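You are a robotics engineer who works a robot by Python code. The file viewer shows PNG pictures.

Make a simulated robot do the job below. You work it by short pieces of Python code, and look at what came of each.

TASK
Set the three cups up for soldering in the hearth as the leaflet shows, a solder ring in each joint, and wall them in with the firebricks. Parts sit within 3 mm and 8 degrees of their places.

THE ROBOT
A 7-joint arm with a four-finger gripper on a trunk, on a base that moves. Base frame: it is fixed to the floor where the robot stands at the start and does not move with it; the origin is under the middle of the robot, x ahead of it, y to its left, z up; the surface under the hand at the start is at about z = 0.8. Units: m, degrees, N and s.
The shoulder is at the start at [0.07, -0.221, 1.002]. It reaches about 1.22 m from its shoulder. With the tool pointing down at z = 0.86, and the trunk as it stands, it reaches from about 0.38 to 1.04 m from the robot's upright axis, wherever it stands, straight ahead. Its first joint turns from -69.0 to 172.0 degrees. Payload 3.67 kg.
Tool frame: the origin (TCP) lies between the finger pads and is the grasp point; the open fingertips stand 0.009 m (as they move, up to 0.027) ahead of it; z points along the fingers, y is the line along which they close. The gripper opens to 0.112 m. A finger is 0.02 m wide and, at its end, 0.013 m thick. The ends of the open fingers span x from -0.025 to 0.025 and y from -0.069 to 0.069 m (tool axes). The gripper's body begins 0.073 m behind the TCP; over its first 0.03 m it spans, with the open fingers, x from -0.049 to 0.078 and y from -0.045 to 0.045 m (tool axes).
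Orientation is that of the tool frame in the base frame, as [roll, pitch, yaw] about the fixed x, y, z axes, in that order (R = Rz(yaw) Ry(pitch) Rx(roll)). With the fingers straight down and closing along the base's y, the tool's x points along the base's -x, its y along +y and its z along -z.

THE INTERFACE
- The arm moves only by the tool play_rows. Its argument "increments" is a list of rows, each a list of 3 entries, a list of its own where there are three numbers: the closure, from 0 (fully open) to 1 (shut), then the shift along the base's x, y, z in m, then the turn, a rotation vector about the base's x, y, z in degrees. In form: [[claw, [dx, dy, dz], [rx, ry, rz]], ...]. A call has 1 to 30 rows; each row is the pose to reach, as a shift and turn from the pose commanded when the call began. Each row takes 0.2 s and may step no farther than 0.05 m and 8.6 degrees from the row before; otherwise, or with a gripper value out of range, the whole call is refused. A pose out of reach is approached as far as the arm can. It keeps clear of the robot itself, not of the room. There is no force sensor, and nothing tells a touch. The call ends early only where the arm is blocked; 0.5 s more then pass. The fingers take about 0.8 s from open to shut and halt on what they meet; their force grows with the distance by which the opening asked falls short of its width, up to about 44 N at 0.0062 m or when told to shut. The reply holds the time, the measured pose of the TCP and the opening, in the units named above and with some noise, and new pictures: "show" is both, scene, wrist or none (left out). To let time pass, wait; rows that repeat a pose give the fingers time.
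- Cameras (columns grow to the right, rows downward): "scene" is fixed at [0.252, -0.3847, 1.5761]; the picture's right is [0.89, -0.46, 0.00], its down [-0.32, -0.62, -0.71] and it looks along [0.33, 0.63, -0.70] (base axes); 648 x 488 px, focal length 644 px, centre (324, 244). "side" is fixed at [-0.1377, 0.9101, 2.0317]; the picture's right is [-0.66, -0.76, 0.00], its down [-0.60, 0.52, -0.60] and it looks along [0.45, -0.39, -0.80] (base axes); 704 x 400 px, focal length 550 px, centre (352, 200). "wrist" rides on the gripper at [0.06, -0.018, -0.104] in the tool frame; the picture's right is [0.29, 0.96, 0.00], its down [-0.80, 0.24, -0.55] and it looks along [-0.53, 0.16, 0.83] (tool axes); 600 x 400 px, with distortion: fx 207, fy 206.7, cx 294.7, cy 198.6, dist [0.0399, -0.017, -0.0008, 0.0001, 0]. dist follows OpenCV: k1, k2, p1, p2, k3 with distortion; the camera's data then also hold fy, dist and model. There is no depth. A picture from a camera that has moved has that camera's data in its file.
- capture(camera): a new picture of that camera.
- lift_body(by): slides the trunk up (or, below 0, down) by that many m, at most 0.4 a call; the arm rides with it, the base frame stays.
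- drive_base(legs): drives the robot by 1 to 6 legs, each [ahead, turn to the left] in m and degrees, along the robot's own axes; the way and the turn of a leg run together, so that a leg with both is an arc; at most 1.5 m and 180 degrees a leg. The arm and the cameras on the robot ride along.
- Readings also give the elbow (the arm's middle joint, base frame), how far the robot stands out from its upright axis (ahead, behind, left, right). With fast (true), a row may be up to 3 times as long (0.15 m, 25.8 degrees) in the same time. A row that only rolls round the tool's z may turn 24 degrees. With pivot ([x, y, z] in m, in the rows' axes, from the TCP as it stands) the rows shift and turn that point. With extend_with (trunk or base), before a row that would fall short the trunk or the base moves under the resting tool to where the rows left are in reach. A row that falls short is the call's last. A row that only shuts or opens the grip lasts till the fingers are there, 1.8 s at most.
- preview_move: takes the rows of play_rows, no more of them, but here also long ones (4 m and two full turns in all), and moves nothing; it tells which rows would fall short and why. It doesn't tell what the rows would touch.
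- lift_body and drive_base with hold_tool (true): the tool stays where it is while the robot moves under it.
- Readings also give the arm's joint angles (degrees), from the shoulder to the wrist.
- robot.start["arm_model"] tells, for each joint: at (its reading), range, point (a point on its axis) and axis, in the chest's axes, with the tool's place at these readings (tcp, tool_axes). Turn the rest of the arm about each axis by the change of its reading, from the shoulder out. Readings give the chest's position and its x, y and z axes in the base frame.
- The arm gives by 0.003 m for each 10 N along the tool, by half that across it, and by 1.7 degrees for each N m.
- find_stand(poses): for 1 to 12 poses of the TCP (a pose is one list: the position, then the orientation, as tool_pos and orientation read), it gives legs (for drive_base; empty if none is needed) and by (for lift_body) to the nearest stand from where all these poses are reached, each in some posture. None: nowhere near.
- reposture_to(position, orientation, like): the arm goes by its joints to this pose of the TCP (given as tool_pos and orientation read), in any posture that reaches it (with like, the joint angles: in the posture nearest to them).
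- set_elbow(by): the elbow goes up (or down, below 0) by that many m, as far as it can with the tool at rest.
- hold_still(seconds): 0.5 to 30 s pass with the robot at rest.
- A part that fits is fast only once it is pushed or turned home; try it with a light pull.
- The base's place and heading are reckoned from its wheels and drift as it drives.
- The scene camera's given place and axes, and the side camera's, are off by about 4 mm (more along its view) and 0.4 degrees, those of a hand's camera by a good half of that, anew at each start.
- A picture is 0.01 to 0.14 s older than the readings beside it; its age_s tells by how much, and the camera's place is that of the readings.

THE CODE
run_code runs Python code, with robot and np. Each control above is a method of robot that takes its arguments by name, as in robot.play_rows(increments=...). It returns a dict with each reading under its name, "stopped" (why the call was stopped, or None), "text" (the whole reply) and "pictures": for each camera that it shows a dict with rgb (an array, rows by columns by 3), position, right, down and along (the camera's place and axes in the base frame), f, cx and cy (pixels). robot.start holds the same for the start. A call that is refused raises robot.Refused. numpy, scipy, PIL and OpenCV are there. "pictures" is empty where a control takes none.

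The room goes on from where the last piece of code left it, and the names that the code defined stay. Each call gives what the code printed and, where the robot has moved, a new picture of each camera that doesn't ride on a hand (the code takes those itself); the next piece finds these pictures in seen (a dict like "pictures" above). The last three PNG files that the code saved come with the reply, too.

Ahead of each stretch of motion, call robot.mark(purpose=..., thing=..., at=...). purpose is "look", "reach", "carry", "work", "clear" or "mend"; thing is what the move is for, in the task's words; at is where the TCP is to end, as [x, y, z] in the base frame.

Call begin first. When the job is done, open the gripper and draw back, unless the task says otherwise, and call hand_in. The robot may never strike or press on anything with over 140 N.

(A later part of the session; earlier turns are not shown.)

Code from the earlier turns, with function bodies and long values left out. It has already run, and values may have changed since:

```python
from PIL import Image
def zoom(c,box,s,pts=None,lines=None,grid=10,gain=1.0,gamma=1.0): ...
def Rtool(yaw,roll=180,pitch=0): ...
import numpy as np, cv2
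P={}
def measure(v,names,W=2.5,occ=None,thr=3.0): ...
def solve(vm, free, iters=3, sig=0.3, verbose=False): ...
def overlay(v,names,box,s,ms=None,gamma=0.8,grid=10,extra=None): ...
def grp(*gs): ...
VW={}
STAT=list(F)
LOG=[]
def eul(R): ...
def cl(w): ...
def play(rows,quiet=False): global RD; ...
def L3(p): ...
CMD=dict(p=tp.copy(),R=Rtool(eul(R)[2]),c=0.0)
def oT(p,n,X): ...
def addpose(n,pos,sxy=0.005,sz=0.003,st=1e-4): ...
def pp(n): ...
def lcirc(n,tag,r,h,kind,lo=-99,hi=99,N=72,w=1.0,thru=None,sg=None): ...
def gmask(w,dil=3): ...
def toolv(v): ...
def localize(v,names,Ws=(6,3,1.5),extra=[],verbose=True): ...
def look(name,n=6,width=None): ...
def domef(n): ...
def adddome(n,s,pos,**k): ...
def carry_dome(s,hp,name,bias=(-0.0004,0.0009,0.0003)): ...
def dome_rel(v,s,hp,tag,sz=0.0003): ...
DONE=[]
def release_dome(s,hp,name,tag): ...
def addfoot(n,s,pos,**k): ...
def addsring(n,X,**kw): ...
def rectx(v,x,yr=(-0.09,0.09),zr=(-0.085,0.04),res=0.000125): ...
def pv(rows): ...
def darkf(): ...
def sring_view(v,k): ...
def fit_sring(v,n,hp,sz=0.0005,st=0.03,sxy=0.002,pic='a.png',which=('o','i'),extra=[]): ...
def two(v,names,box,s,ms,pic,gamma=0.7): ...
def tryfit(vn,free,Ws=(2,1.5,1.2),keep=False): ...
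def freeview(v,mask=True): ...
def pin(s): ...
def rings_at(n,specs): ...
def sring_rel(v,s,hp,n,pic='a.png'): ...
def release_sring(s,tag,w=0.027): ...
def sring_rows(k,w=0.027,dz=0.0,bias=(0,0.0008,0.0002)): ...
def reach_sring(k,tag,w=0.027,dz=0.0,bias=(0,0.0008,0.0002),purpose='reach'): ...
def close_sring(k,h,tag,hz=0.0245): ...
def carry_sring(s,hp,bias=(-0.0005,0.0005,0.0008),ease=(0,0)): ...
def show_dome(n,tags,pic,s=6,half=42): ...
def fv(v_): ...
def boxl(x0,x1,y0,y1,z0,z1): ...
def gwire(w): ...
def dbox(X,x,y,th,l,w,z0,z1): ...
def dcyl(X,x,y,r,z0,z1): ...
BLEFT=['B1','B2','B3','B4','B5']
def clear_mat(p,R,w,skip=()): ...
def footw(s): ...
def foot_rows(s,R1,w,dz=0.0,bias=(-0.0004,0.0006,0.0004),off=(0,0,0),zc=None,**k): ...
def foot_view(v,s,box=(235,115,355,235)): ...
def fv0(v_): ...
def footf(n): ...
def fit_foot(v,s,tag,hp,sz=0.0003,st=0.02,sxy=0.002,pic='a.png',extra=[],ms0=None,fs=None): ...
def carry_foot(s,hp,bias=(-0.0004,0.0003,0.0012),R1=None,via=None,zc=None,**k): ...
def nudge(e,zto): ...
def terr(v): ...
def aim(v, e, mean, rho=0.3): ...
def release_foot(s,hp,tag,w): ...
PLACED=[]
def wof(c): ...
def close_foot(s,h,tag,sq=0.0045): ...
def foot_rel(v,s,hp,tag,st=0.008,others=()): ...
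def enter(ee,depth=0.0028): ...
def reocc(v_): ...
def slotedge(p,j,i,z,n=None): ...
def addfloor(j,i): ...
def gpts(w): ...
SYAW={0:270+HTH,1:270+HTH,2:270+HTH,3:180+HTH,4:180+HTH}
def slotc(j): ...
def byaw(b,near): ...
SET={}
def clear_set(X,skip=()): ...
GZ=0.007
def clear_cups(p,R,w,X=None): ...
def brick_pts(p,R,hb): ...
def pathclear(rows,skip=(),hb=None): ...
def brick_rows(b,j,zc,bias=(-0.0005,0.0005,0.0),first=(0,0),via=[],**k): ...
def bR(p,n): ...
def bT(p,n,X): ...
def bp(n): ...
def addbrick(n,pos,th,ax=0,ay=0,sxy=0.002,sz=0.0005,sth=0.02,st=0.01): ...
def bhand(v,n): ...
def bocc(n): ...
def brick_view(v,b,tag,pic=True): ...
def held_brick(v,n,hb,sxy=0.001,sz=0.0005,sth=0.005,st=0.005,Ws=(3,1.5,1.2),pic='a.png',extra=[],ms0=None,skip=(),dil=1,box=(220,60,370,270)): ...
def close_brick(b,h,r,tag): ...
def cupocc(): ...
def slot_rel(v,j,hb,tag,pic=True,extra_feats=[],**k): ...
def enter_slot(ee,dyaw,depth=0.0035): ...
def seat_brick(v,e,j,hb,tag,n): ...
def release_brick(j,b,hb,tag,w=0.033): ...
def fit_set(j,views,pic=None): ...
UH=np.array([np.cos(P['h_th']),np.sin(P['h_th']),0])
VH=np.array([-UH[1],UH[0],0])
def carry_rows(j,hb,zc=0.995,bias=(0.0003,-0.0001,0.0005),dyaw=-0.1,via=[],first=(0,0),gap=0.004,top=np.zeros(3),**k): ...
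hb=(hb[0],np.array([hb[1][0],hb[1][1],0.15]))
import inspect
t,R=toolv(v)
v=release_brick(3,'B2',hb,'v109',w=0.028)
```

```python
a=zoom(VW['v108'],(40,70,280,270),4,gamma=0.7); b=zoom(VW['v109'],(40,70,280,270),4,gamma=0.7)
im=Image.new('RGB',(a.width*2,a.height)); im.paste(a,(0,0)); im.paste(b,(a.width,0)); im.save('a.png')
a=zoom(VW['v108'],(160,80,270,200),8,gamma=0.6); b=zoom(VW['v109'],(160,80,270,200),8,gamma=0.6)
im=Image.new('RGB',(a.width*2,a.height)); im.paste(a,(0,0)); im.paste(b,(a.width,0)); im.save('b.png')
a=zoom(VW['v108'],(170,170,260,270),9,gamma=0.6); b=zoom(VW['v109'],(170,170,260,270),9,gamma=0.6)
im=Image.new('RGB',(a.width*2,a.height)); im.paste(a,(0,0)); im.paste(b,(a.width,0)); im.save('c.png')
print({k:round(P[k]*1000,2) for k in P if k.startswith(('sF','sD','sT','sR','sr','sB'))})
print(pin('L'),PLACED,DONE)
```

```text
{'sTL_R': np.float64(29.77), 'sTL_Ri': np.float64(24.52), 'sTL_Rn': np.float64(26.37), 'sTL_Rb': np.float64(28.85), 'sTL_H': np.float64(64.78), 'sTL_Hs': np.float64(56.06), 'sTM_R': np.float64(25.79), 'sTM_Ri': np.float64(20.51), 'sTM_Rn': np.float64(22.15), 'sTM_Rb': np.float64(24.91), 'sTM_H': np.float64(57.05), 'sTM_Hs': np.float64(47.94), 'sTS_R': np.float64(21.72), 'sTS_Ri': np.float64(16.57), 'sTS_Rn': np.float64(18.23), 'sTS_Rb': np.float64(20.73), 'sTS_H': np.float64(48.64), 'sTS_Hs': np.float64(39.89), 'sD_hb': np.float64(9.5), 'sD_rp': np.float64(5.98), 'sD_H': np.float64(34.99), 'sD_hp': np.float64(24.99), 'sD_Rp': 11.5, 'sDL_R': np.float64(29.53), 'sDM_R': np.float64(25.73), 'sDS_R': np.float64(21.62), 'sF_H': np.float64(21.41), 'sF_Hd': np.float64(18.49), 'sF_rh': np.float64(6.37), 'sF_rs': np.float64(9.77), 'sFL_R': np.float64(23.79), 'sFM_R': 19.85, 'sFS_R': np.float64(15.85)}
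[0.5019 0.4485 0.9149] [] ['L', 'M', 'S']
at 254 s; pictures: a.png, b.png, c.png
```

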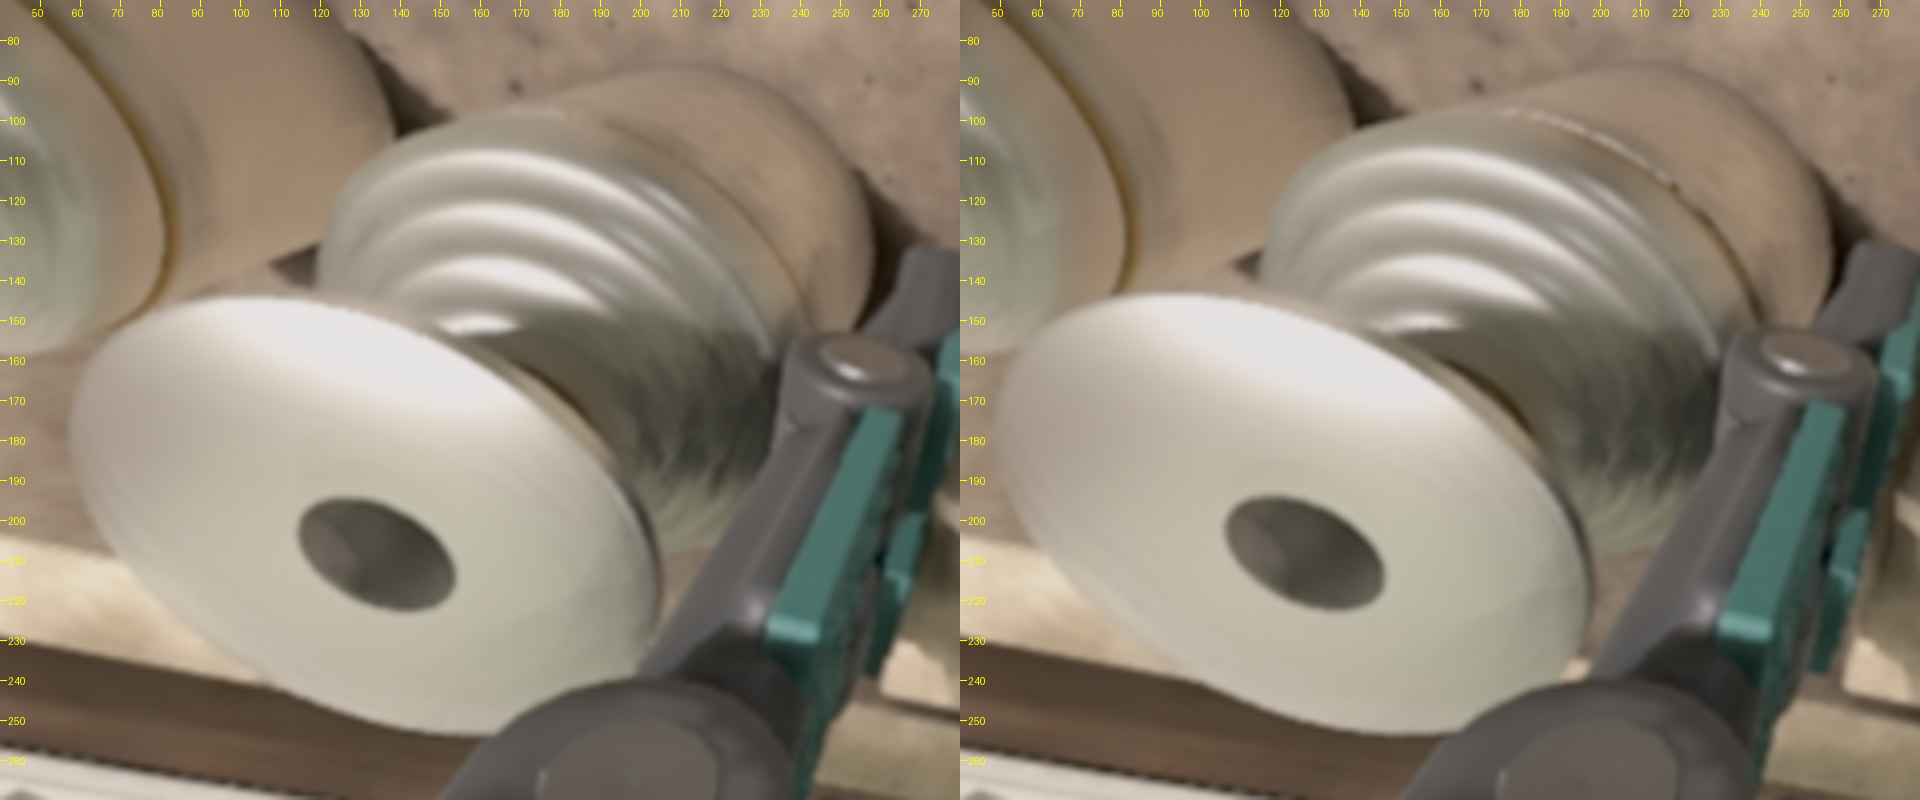

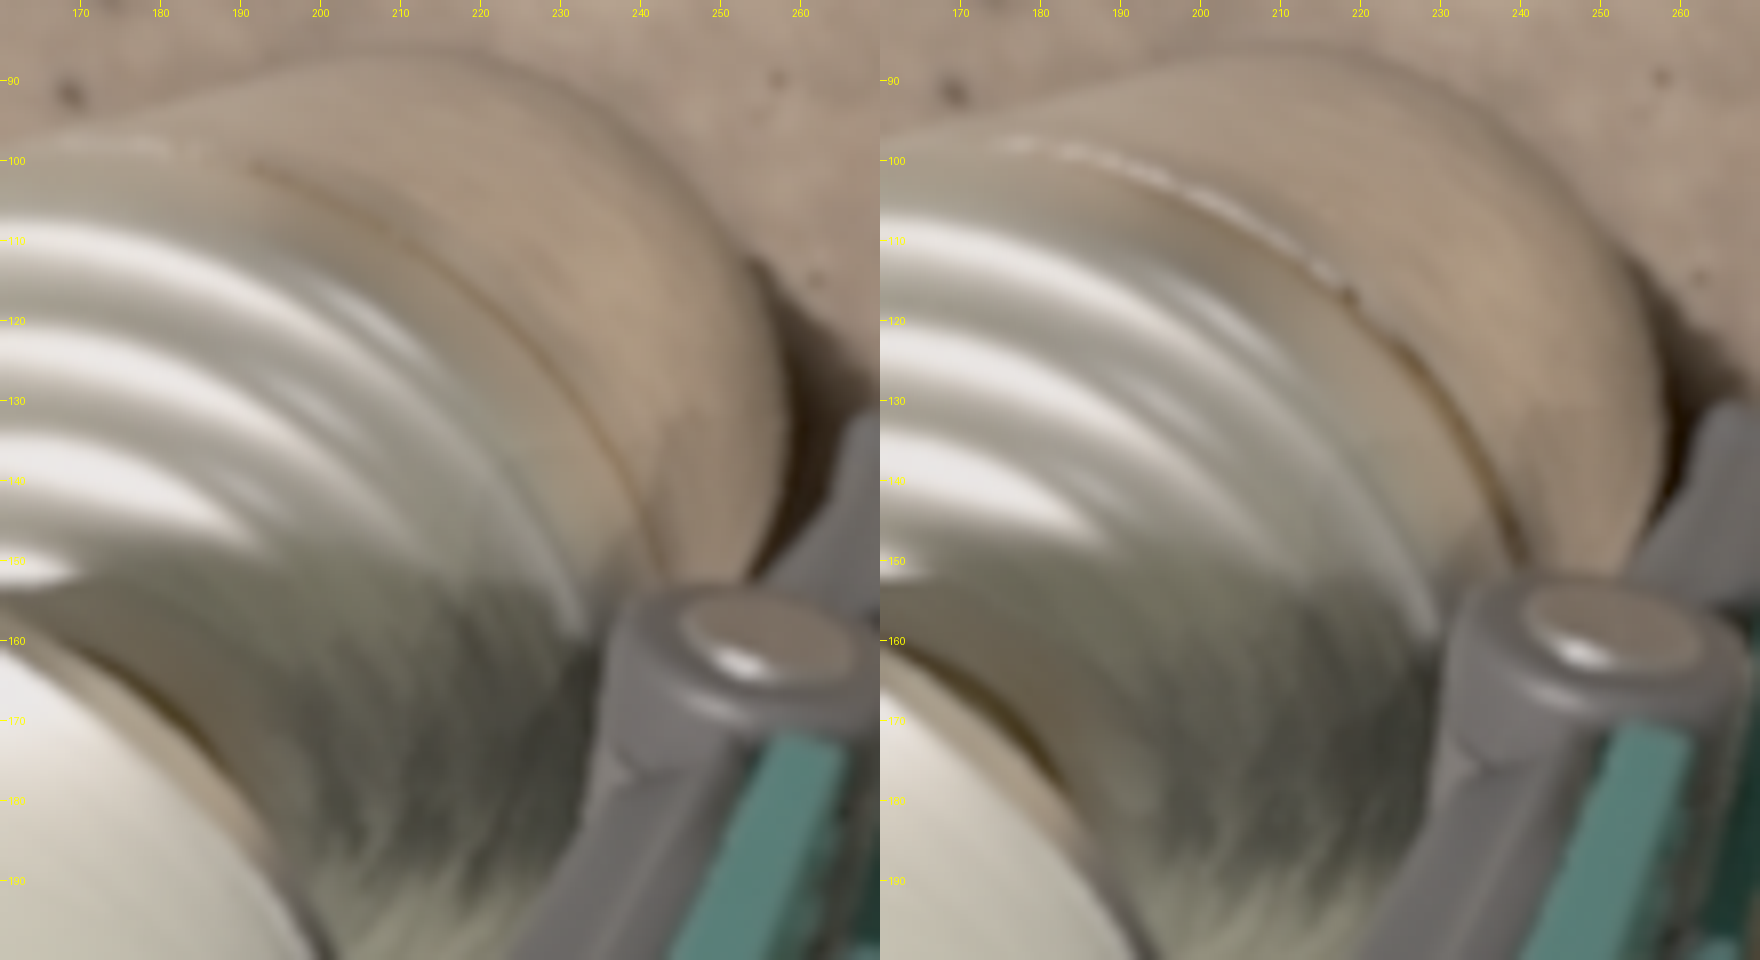

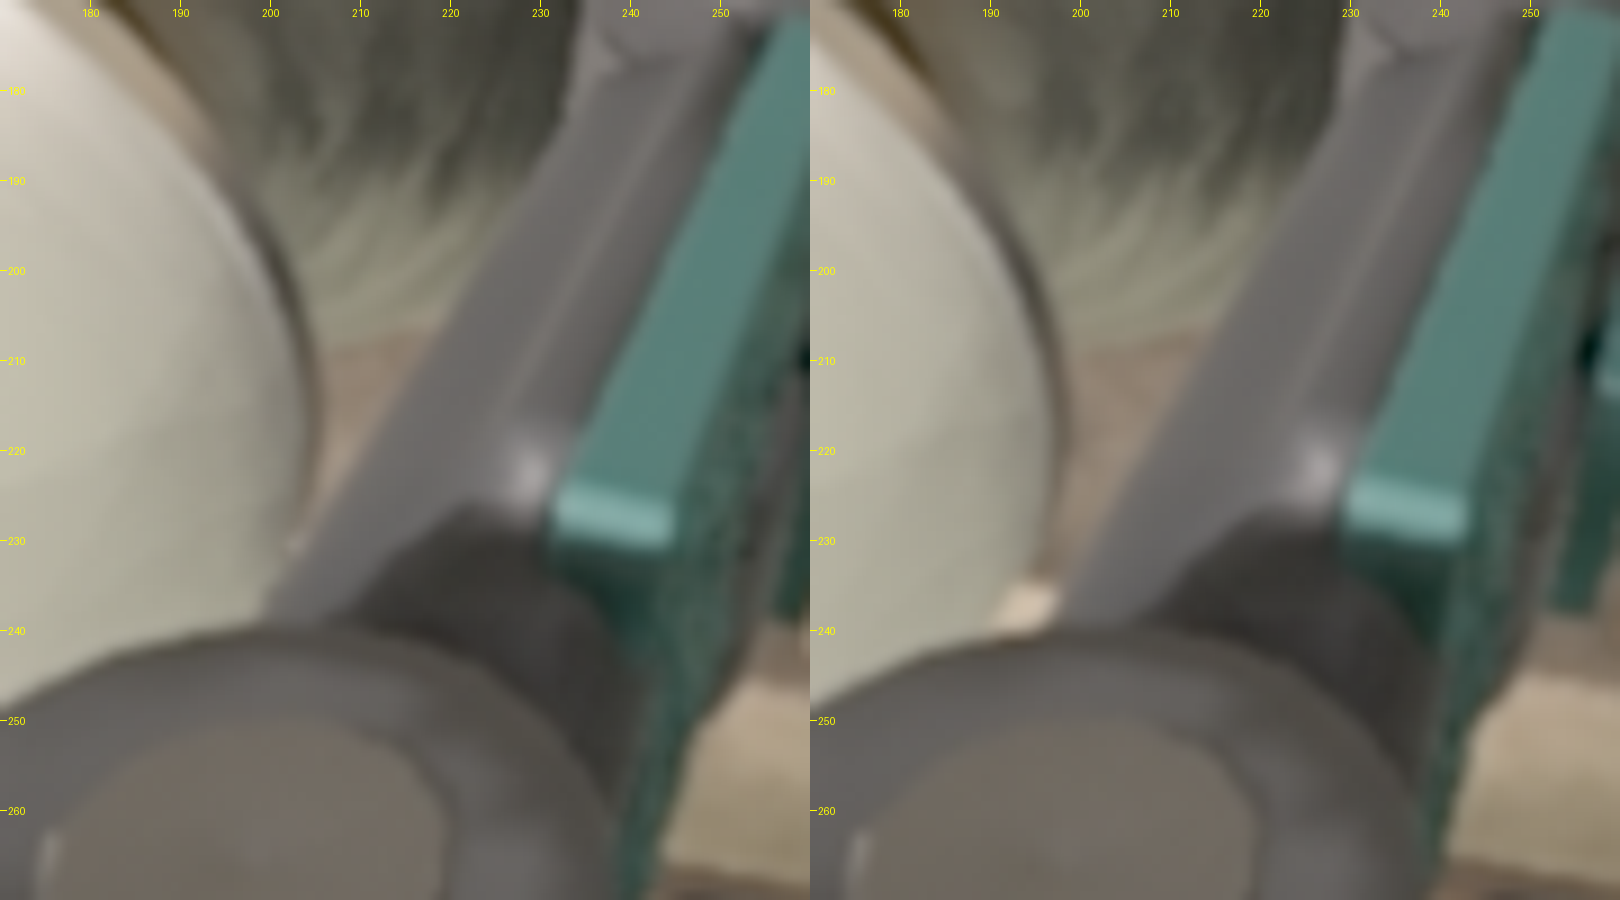

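```python
vN=look('v110',16); vN['occ']=dict(VW['v109']['occ']); ms=localize(vN,STAT,(3,2,1.2))
print(np.abs(vN['rgb'][70:270,40:280].astype(float)-VW['v109']['rgb'][70:270,40:280]).mean(), np.abs(VW['v108']['rgb'][70:270,40:280].astype(float)-VW['v109']['rgb'][70:270,40:280]).mean())
print(robot.mark, RD['text'] if 'text' in RD else RD.keys())
print([k for k in P if k.startswith(('FL','DL','TL')) and k.endswith('_x')])
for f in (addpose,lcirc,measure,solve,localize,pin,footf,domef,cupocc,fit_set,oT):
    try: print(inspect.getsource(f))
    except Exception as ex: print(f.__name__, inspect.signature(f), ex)
print([(l if not isinstance(l,dict) else {k:l[k] for k in list(l)[:3]}) for l in LOG[-2:]] if isinstance(LOG,list) else type(LOG))
```

```text
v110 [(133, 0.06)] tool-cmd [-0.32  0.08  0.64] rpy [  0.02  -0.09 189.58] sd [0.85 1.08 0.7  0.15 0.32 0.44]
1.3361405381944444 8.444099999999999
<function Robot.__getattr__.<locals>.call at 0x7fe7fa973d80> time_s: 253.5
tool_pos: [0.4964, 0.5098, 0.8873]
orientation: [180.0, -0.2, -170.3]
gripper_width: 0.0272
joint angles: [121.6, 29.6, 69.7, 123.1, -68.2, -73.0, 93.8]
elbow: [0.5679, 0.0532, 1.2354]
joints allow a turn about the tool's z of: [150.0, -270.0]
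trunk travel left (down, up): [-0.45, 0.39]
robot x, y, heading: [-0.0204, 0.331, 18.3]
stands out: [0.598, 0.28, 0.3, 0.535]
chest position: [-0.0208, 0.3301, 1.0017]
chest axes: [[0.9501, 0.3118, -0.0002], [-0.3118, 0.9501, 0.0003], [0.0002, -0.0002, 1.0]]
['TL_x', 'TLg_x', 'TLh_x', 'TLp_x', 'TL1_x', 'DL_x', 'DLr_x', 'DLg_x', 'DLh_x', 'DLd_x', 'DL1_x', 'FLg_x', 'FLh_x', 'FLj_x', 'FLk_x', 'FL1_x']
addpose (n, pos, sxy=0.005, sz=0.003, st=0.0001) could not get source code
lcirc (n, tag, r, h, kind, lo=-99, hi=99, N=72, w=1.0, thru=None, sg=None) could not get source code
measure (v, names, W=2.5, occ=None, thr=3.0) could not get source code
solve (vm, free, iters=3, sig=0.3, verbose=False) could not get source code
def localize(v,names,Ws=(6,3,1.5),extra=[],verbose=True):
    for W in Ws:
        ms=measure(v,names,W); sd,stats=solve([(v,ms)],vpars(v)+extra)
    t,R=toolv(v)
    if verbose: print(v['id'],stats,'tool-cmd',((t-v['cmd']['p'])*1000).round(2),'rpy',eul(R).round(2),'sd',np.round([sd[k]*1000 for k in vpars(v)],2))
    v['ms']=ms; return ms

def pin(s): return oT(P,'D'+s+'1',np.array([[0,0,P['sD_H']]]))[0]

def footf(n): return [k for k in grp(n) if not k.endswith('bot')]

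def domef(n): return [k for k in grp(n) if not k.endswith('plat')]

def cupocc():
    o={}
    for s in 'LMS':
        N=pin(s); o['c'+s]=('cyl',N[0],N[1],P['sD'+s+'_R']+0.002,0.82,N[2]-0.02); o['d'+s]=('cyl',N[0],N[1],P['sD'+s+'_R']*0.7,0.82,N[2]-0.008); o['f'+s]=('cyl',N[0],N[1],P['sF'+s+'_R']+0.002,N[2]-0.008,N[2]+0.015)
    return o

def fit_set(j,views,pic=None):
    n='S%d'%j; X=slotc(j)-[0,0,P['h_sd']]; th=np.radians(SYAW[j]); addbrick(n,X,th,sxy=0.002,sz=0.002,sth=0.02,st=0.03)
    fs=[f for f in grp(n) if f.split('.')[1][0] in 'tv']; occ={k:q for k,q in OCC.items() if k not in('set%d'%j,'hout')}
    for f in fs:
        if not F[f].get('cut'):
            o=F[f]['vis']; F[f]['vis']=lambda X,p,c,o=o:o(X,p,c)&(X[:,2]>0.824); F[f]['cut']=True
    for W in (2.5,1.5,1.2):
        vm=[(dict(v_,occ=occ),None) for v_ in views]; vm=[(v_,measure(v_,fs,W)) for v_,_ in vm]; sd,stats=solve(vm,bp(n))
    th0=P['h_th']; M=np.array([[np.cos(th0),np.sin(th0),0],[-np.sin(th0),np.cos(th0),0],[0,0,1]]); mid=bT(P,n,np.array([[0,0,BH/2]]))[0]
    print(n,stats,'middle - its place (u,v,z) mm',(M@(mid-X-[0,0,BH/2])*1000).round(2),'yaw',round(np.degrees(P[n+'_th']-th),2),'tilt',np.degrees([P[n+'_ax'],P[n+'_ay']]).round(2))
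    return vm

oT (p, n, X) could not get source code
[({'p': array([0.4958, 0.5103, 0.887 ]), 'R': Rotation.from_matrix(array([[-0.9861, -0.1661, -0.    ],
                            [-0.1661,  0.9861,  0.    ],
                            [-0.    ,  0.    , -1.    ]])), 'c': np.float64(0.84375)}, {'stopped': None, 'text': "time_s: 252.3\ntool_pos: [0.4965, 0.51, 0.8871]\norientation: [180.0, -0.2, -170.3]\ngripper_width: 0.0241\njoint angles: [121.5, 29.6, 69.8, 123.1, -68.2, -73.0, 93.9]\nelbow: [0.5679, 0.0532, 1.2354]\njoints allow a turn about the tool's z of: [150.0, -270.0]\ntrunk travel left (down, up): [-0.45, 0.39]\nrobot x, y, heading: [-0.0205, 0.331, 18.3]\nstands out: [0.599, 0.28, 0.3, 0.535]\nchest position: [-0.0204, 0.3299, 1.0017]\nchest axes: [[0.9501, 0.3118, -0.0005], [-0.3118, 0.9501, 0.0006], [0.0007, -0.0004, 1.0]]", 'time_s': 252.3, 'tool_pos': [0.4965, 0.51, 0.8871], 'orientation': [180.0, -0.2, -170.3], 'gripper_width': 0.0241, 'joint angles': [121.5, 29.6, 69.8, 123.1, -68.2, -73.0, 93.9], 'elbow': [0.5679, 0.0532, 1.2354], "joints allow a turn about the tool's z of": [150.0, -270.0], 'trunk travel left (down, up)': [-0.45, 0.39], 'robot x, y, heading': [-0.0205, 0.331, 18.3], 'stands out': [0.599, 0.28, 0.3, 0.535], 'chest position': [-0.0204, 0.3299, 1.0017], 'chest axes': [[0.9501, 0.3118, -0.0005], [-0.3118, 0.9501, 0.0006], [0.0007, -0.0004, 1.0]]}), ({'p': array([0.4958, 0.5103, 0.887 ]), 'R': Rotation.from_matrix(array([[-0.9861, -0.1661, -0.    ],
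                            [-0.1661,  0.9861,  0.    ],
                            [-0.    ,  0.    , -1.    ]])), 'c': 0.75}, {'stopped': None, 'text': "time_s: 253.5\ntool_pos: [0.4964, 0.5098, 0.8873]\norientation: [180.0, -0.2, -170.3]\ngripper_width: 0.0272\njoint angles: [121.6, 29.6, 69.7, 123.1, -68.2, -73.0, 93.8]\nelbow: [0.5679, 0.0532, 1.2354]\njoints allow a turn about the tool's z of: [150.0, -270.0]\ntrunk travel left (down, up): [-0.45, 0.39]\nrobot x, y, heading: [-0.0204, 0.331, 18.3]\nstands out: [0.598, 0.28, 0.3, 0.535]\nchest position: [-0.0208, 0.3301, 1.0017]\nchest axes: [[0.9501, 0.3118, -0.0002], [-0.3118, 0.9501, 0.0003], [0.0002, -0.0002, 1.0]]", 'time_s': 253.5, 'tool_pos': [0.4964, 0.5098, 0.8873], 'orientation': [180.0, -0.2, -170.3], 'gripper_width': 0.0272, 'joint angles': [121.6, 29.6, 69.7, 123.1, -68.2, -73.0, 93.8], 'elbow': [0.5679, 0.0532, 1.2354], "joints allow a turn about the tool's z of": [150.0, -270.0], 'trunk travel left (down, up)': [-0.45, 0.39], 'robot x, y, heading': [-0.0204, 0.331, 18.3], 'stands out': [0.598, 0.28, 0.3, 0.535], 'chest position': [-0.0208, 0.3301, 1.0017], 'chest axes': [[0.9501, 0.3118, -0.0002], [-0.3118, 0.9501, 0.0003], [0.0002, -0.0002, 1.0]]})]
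at 254 s; pictures: none, as the robot has not moved
```

```python
def uvz(d): return np.array([d@UH,d@VH,d[2]])*1000
def pos(n): return np.array([P[n+'_'+q] for q in 'xyz'])
print({n:(pos(n).round(4),np.degrees([P[n+'_ax'],P[n+'_ay']]).round(2)) for n in ('TL','TL1','DL1','FL1')})
print(grp('TL1'),grp('DL1'))
def fit_cupL(v_,tag,pic=None,start=None):
    vh=dict(v_); vh['occ']={}; vh['mask']=gmask(v_['width'],1)
    nf='FLq'+tag; addfoot(nf,'L',pos('FL1')+(0 if start is None else start),sxy=0.004,sz=0.002,st=0.06)
    for W in (5,3,1.5,1.2):
        m2=measure(vh,[nf+'.far',nf+'.hole',nf+'.near'],W); sd,stats=solve([(vh,m2)],pp(nf))
    top=oT(P,nf,np.array([[0,0,P['sF_H']]]))[0]; top0=oT(P,'FL1',np.array([[0,0,P['sF_H']]]))[0]
    ax=oT(P,nf,np.array([[0,0,1.]]))[0]-pos(nf)
    print(nf,stats,'top moved',uvz(top-top0).round(2),'bottom moved',uvz(pos(nf)-pos('FL1')).round(2),'axis lean (u,v) deg',np.degrees(uvz(ax)[:2]/1000).round(2))
    if pic: overlay(vh,[nf+'.far',nf+'.hole',nf+'.near']+grp('DL1')+grp('TL1'),(40,70,280,270),6,m2,gamma=0.7).save(pic)
    return nf
fit_cupL(VW['v106'],'106'); fit_cupL(VW['v107'],'107'); fit_cupL(VW['v108'],'108','a.png'); fit_cupL(vN,'110','b.png',start=-0.0022*VH)
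```

```text
{'TL': (array([0.5571, 0.8177, 0.8084]), array([-0., -0.])), 'TL1': (array([0.5018, 0.4484, 0.8202]), array([0., 0.])), 'DL1': (array([0.5019, 0.448 , 0.8799]), array([-0.73, -0.07])), 'FL1': (array([0.5022, 0.4485, 0.9064]), array([-0.76, -0.42]))}
['TL1.in', 'TL1.neck', 'TL1.sh', 'TL1.bot', 'TL1.ib', 'TL1.sil1', 'TL1.sil-1'] ['DL1.bot', 'DL1.rim', 'DL1.top', 'DL1.pin1', 'DL1.pin-1', 'DL1.plat']
FLq106 [(72, 0.16)] top moved [-0.48  0.05 -0.01] bottom moved [-0.66  0.75 -0.01] axis lean (u,v) deg [ 0.2  -1.06]
FLq107 [(75, 0.17)] top moved [-0.51  0.15  0.03] bottom moved [-0.73  0.87  0.03] axis lean (u,v) deg [ 0.31 -1.13]
FLq108 [(72, 0.16)] top moved [-0.73  0.42  0.16] bottom moved [-0.83  1.25  0.16] axis lean (u,v) deg [-0.  -1.4]
FLq110 [(74, 0.23)] top moved [ 0.11 -2.57  0.41] bottom moved [ 0.02 -1.77  0.42] axis lean (u,v) deg [-0.04 -1.33]
at 254 s; pictures: a.png, b.png
```

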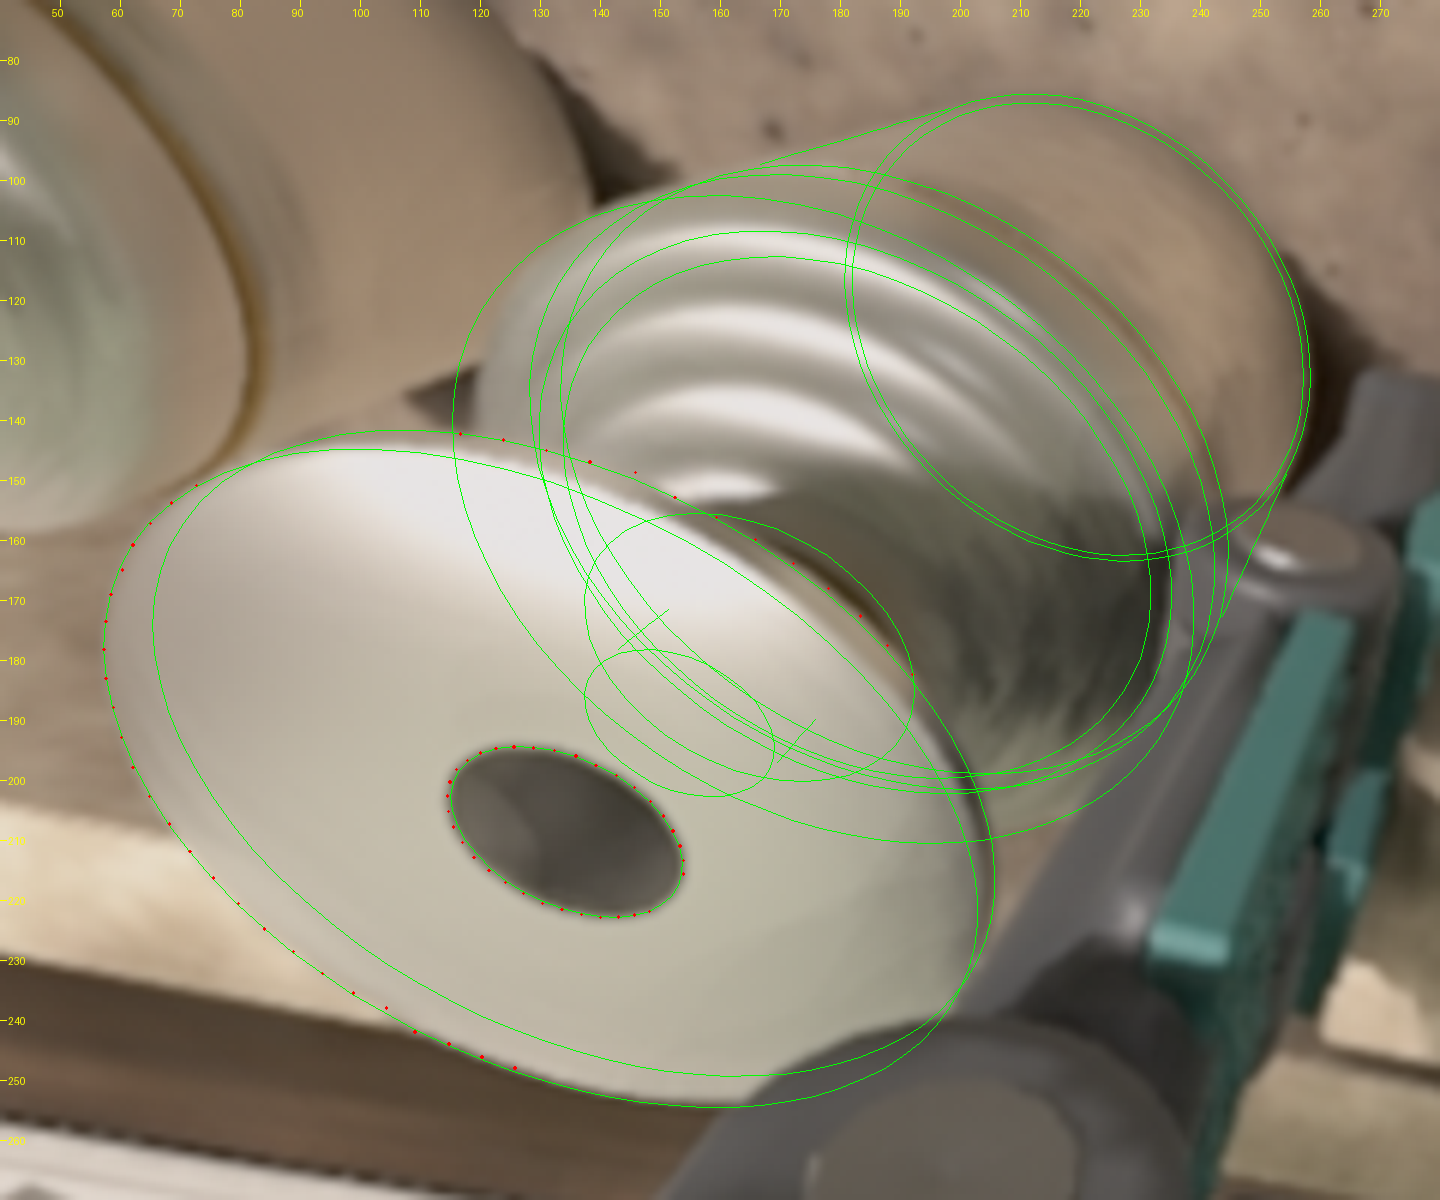

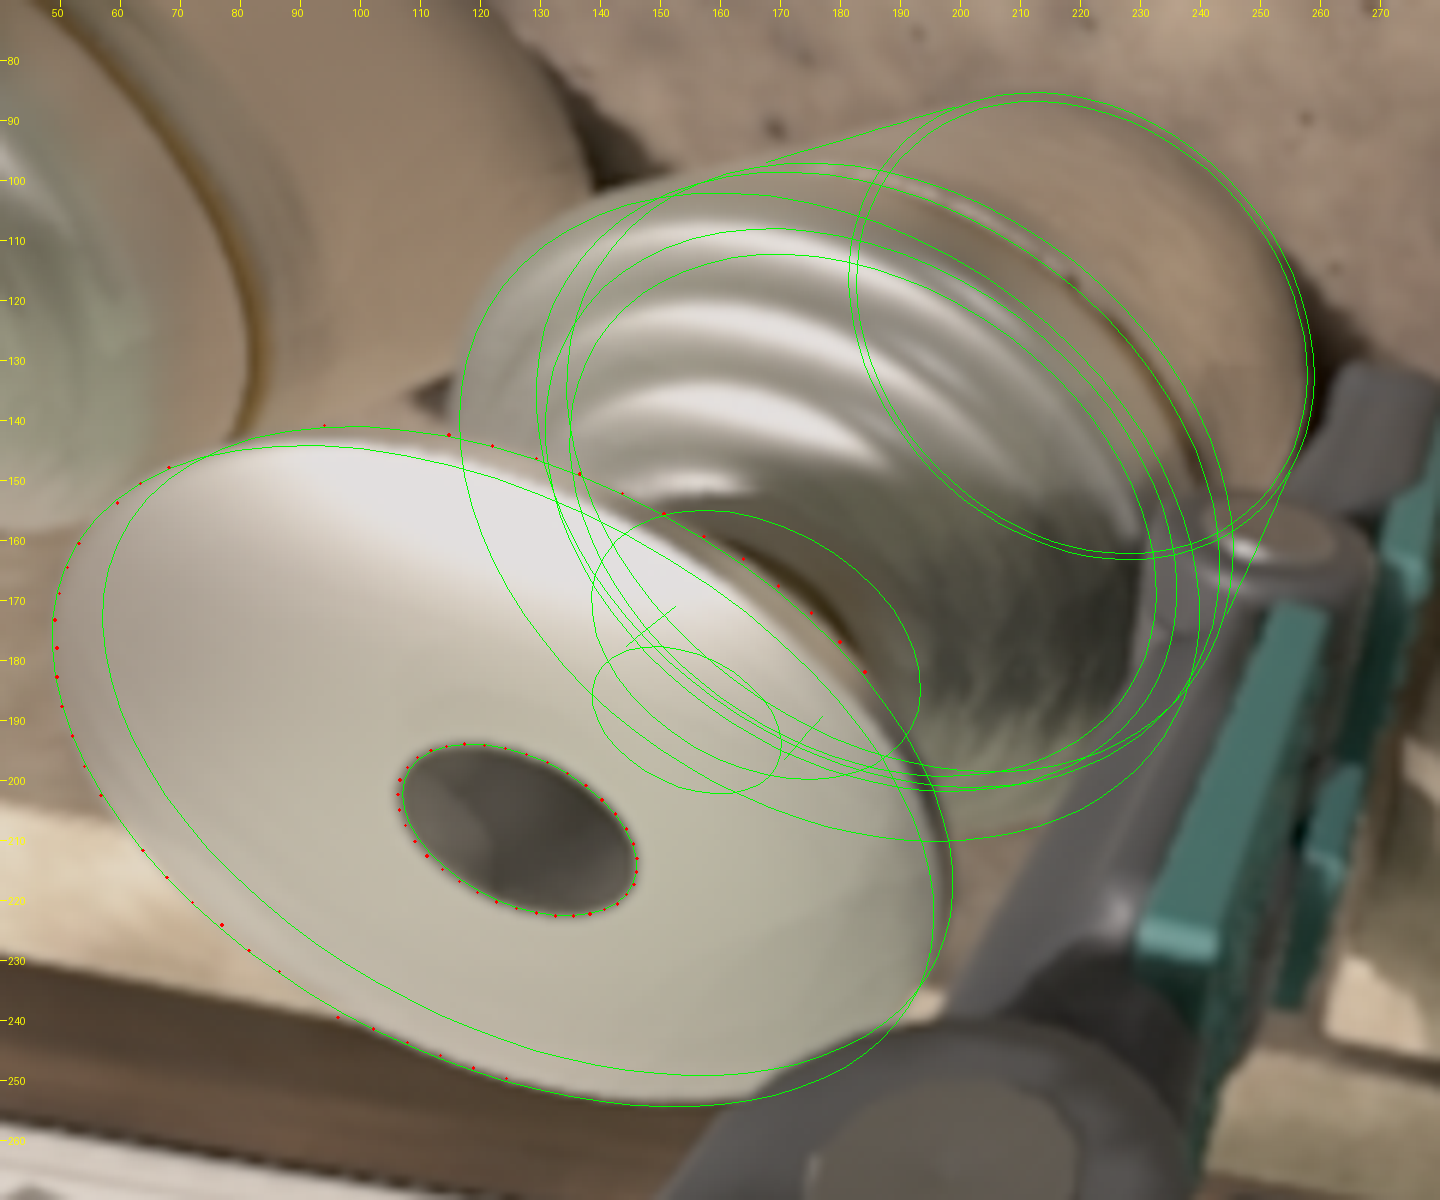

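```python
def seatc(s): return np.array([P['h_x'],P['h_y'],P['h_z']])+P['h_du']*UH+P['h_dv'+s]*VH
print(UH,VH)
for s in 'LMS':
    print(s,seatc(s).round(4),{n:uvz(pos(n)-seatc(s)).round(2) for n in ('T'+s+'1','D'+s+'1','F'+s+'1')})
for n in ('FLq106','FLq107','FLq108','FLq110'):
    print(n,'bottom',uvz(pos(n)-seatc('L')).round(2),'top',uvz(oT(P,n,np.array([[0,0,P['sF_H']]]))[0]-seatc('L')).round(2))
print('FL1 top',uvz(oT(P,'FL1',np.array([[0,0,P['sF_H']]]))[0]-seatc('L')).round(2))
def fit_domeL(v_,tag,pic=None,start=0):
    vh=dict(v_); vh['mask']=gmask(v_['width'],2); nf='FLq'+tag; Xf=pos(nf)
    vh['occ']={'f':('cyl',Xf[0],Xf[1],P['sFL_R']+0.001,Xf[2]+0.017,Xf[2]+0.0225)}
    n='DLq'+tag; adddome(n,'L',pos('DL1')+start,sxy=0.003,sz=0.0005,st=0.01)
    for W in (3,1.5,1.2):
        m2=measure(vh,[n+'.bot',n+'.rim'],W,thr=2.0); sd,stats=solve([(vh,m2)],pp(n))
    ax=oT(P,n,np.array([[0,0,1.]]))[0]-pos(n)
    print(n,stats,uvz(pos(n)-seatc('L')).round(2),'lean',np.degrees(uvz(ax)[:2]/1000).round(2),np.round([sd[q]*1000 for q in pp(n)],2))
    if pic: overlay(vh,[n+'.bot',n+'.rim','TL1.bot','TL1.sil1','TL1.sil-1'],(100,70,280,230),7,m2,gamma=0.7).save(pic)
fit_domeL(VW['v106'],'106',start=0.0008*VH); fit_domeL(VW['v108'],'108','a.png',start=0.0008*VH); fit_domeL(vN,'110','b.png',start=-0.0008*VH)
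```

```text
[0.986 0.167 0.   ] [-0.167  0.986  0.   ]
L [0.5021 0.4475 0.8203] {'TL1': array([-0.08,  0.99, -0.07]), 'DL1': array([-0.06,  0.61, 59.58]), 'FL1': array([ 0.33,  1.01, 86.09])}
M [0.5162 0.3639 0.8203] {'TM1': array([-0.34,  0.39, -0.07]), 'DM1': array([-0.43,  0.45, 50.65]), 'FM1': array([-1.12,  1.59, 76.52])}
S [0.5291 0.288  0.8203] {'TS1': array([-0.06, -0.4 , -0.06]), 'DS1': array([ 0.79, -0.53, 42.86]), 'FS1': array([ 0.94, -0.66, 70.32])}
FLq106 bottom [-0.33  1.76 86.08] top [ -0.25   1.36 107.49]
FLq107 bottom [-0.4   1.88 86.12] top [ -0.28   1.46 107.53]
FLq108 bottom [-0.5   2.26 86.26] top [ -0.51   1.74 107.66]
FLq110 bottom [ 0.35 -0.76 86.51] top [  0.34  -1.26 107.92]
FL1 top [  0.22   1.32 107.5 ]
DLq106 [(25, 0.31)] [-0.31  1.21 59.71] lean [-0.17 -0.08] [0.15 0.18 0.44 9.24 9.82]
DLq108 [(22, 0.12)] [-0.32  1.39 59.64] lean [-0.17 -0.1 ] [0.16 0.2  0.41 8.21 9.57]
DLq110 [(23, 0.2)] [ 0.05 -0.78 58.99] lean [-0.31 -0.81] [0.16 0.2  0.41 7.32 9.54]
at 254 s; pictures: a.png, b.png
```

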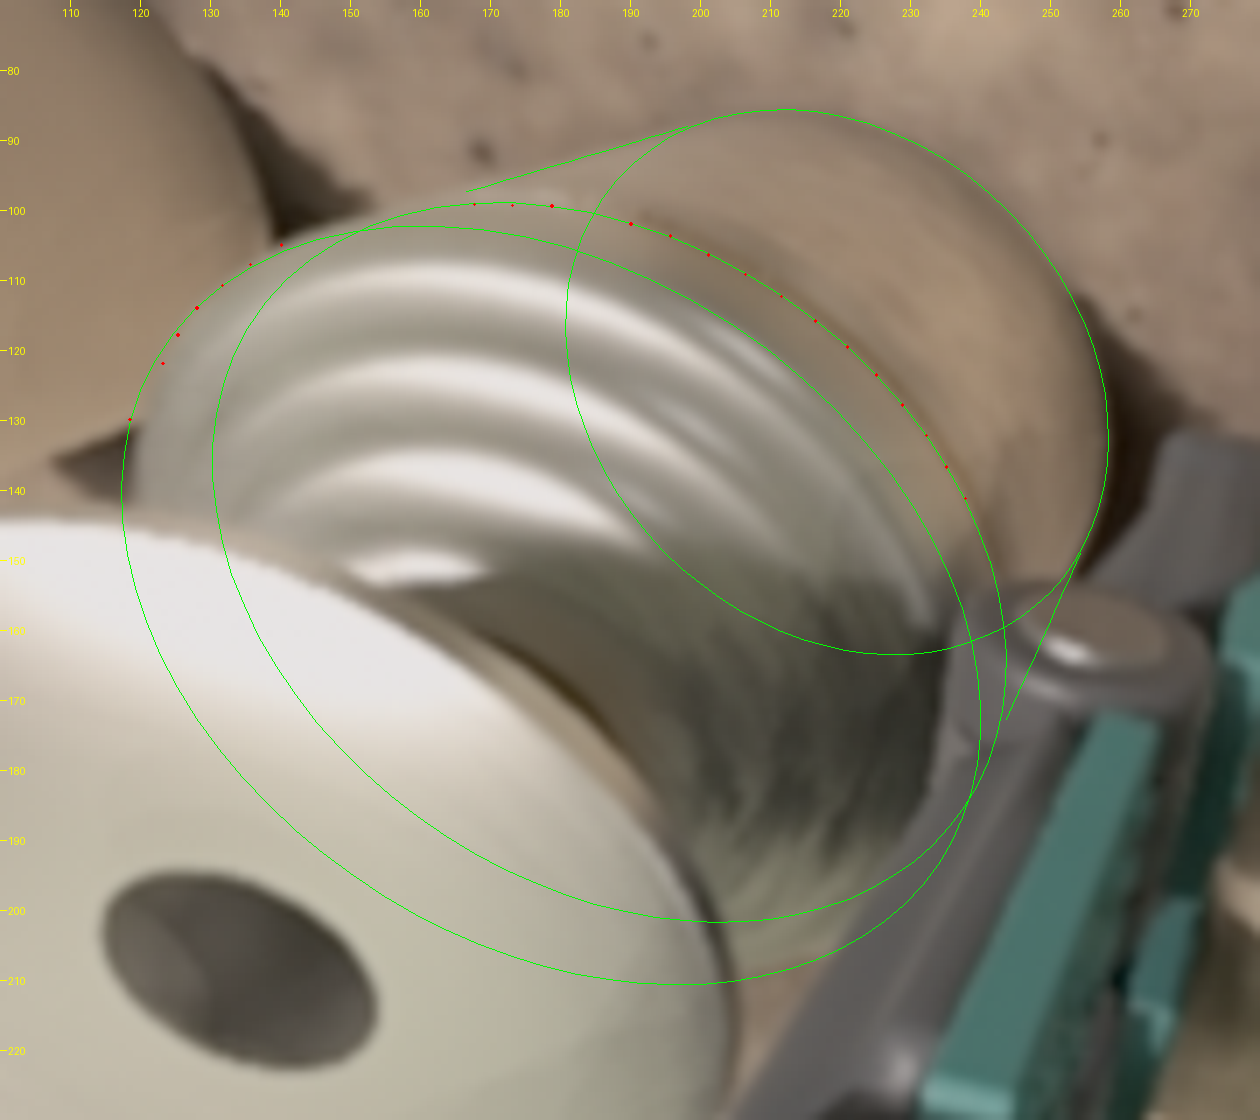

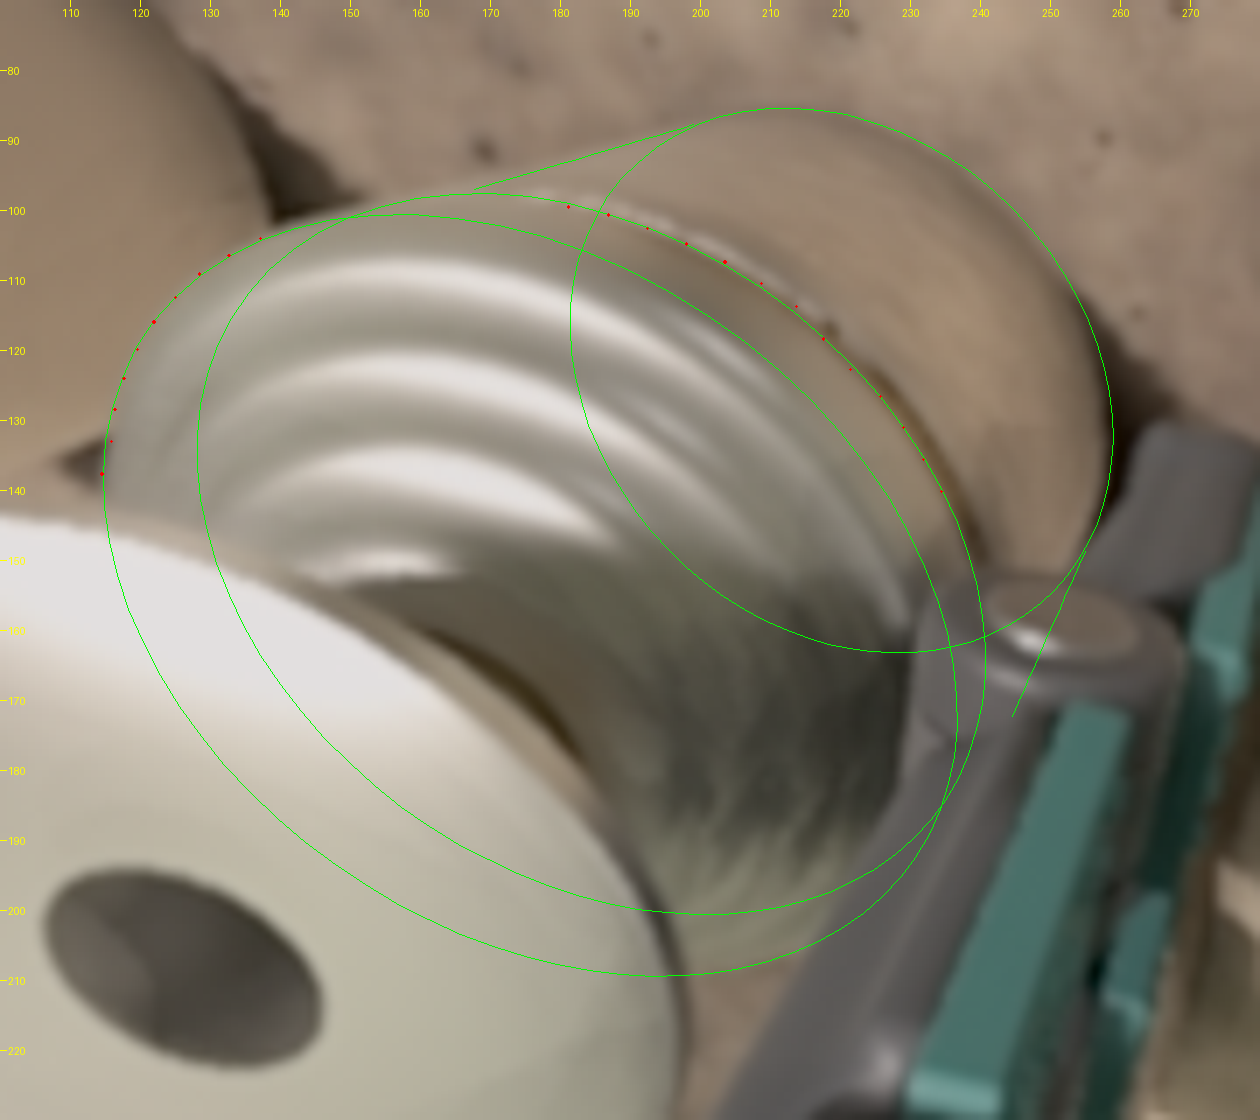

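```python
for i in range(len(LOG)-32,len(LOG)):
    c0,r0=LOG[i-1]; c1,r1=LOG[i]
    if np.linalg.norm(c1['p']-c0['p'])<0.002: print(i,round(wof(c0['c']),4),'->',round(wof(c1['c']),4),'read',r0['gripper_width'],'->',r1['gripper_width'],'dt',round(r1['time_s']-r0['time_s'],2))
R1=Rtool(byaw('B1',SYAW[4])); bias=np.array((-0.0005,0.0005,0.0)); tgt=np.array([P['B1_x'],P['B1_y'],P['B_z']+GZ])-bias; p0=CMD['p'].copy()
print(eul(R1.as_matrix()),tgt,GZ)
for zc,ws,first in ((0.975,(0.35,0.7),(0,0.001)),(0.98,(0.35,0.7),(0,0.001))):
    tgt,rows=brick_rows('B1',4,zc,first=first,w_span=ws,rot_span=(0.25,0.8))
print(np.round(np.array([np.r_[wof(r[0]),r[1]] for r in rows]),4))
```

```text
76 0.042 -> 0.058 read 0.0465 -> 0.0577 dt 0.6
79 0.0437 -> 0.0339 read 0.0439 -> 0.0369 dt 0.8
83 0.0339 -> 0.048 read 0.0369 -> 0.0482 dt 0.8
85 0.038 -> 0.0175 read 0.0386 -> 0.0241 dt 1.3
89 0.0175 -> 0.033 read 0.0241 -> 0.0323 dt 1.5
91 0.038 -> 0.0175 read 0.0376 -> 0.0238 dt 1.2
95 0.0175 -> 0.038 read 0.0238 -> 0.0377 dt 0.6
97 0.038 -> 0.0175 read 0.0377 -> 0.0243 dt 0.7
101 0.0175 -> 0.038 read 0.0238 -> 0.0375 dt 1.0
103 0.038 -> 0.0175 read 0.0375 -> 0.0241 dt 0.5
107 0.0175 -> 0.028 read 0.0241 -> 0.0272 dt 1.2
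[ -0.      0.    188.039] [0.6938 0.1841 0.8905] 0.007
20 every row is in reach {'B1': (6.4, 16), 'cupL': (2.5, 0), 'cupM': (18.3, 7), 'set0': (29.9, 0), 'set3': (1.0, 0)}
20 every row is in reach {'B1': (6.4, 16), 'cupL': (2.5, 0), 'cupM': (21.3, 8), 'set0': (29.9, 0), 'set3': (1.0, 0)}
[[0.028  0.4958 0.5103 0.8905]
 [0.028  0.4958 0.5104 0.9007]
 [0.028  0.4958 0.5106 0.9178]
 [0.028  0.4958 0.5108 0.9416]
 [0.028  0.4976 0.5082 0.9717]
 [0.028  0.5158 0.4782 0.977 ]
 [0.028  0.5359 0.445  0.9739]
 [0.0291 0.556  0.4119 0.9709]
 [0.0312 0.5761 0.3787 0.9678]
 [0.0334 0.5961 0.3455 0.9648]
 [0.0355 0.6162 0.3123 0.9618]
 [0.0377 0.6363 0.2791 0.9587]
 [0.038  0.6564 0.246  0.9557]
 [0.038  0.6756 0.2142 0.9528]
 [0.038  0.6907 0.1893 0.9455]
 [0.038  0.6938 0.1841 0.9232]
 [0.038  0.6938 0.1841 0.9061]
 [0.038  0.6938 0.1841 0.8959]
 [0.038  0.6938 0.1841 0.8925]
 [0.038  0.6938 0.1841 0.8905]]
at 254 s; pictures: scene, side
```

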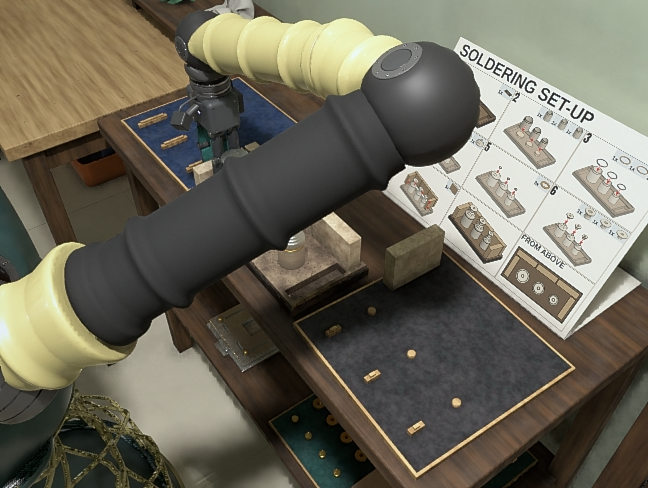

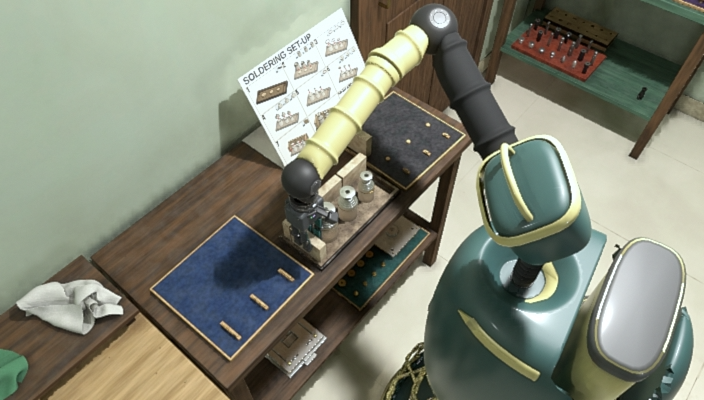

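```python
tgt,rows=brick_rows('B1',4,0.985,first=(0,0.0012),w_span=(0.35,0.7),rot_span=(0.25,0.8))
c0=CMD['c']; rows=[(c0 if i<9 else cl(0.038),p_,R_) for i,(c_,p_,R_) in enumerate(rows)]
print(pv(rows),pathclear(rows)); print(np.round(np.array([np.r_[wof(r[0]),r[1]] for r in rows]),4))
robot.mark(purpose='reach',thing='firebrick for the near side wall',at=L3(tgt))
play(rows)
v=look('v111',10); h,r=brick_view(v,'B1','a')
```

```text
20 every row is in reach {'B1': (6.4, 16), 'cupL': (2.5, 0), 'cupM': (24.5, 8), 'set0': (29.9, 0), 'set3': (1.0, 0)}
every row is in reach {'B1': (6.4, 16), 'cupL': (2.5, 0), 'cupM': (24.5, 8), 'set0': (29.9, 0), 'set3': (1.0, 0)}
[[0.028  0.4958 0.5103 0.8905]
 [0.028  0.4958 0.5104 0.9008]
 [0.028  0.4958 0.5106 0.9181]
 [0.028  0.4958 0.5109 0.9422]
 [0.028  0.4966 0.5099 0.9731]
 [0.028  0.514  0.4815 0.9818]
 [0.028  0.5342 0.448  0.9782]
 [0.028  0.5545 0.4144 0.9746]
 [0.028  0.5748 0.3809 0.971 ]
 [0.038  0.595  0.3474 0.9675]
 [0.038  0.6153 0.3139 0.9639]
 [0.038  0.6356 0.2804 0.9603]
 [0.038  0.6558 0.2469 0.9567]
 [0.038  0.6752 0.2149 0.9533]
 [0.038  0.6905 0.1896 0.946 ]
 [0.038  0.6938 0.1841 0.9235]
 [0.038  0.6938 0.1841 0.9063]
 [0.038  0.6938 0.1841 0.8959]
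 [0.038  0.6938 0.1841 0.8925]
 [0.038  0.6938 0.1841 0.8905]]
t 257.9 n 20 pos [0.6946, 0.1831, 0.89] err mm [ 0.8 -1.  -0.5] ori [179.9, 0.1, -171.8] w 0.0375 q [123.7, 66.4, 62.9, 116.2, -76.7, -88.0, 56.3] chest z 1.001
v111 [(100, 0.06)] tool-cmd [ 0.1  -0.12 -0.21] rpy [ -0.09   0.02 188.23] sd [1.06 0.7  0.27 0.16 0.24 0.23]
K1a [(183, 0.18)] bottom in hand [ 0.84  0.49 82.36] turn [0.14 0.   0.35] map shift [-0.3  -0.12 -0.16]
at 258 s; pictures: scene, side, a.png, b.png
```

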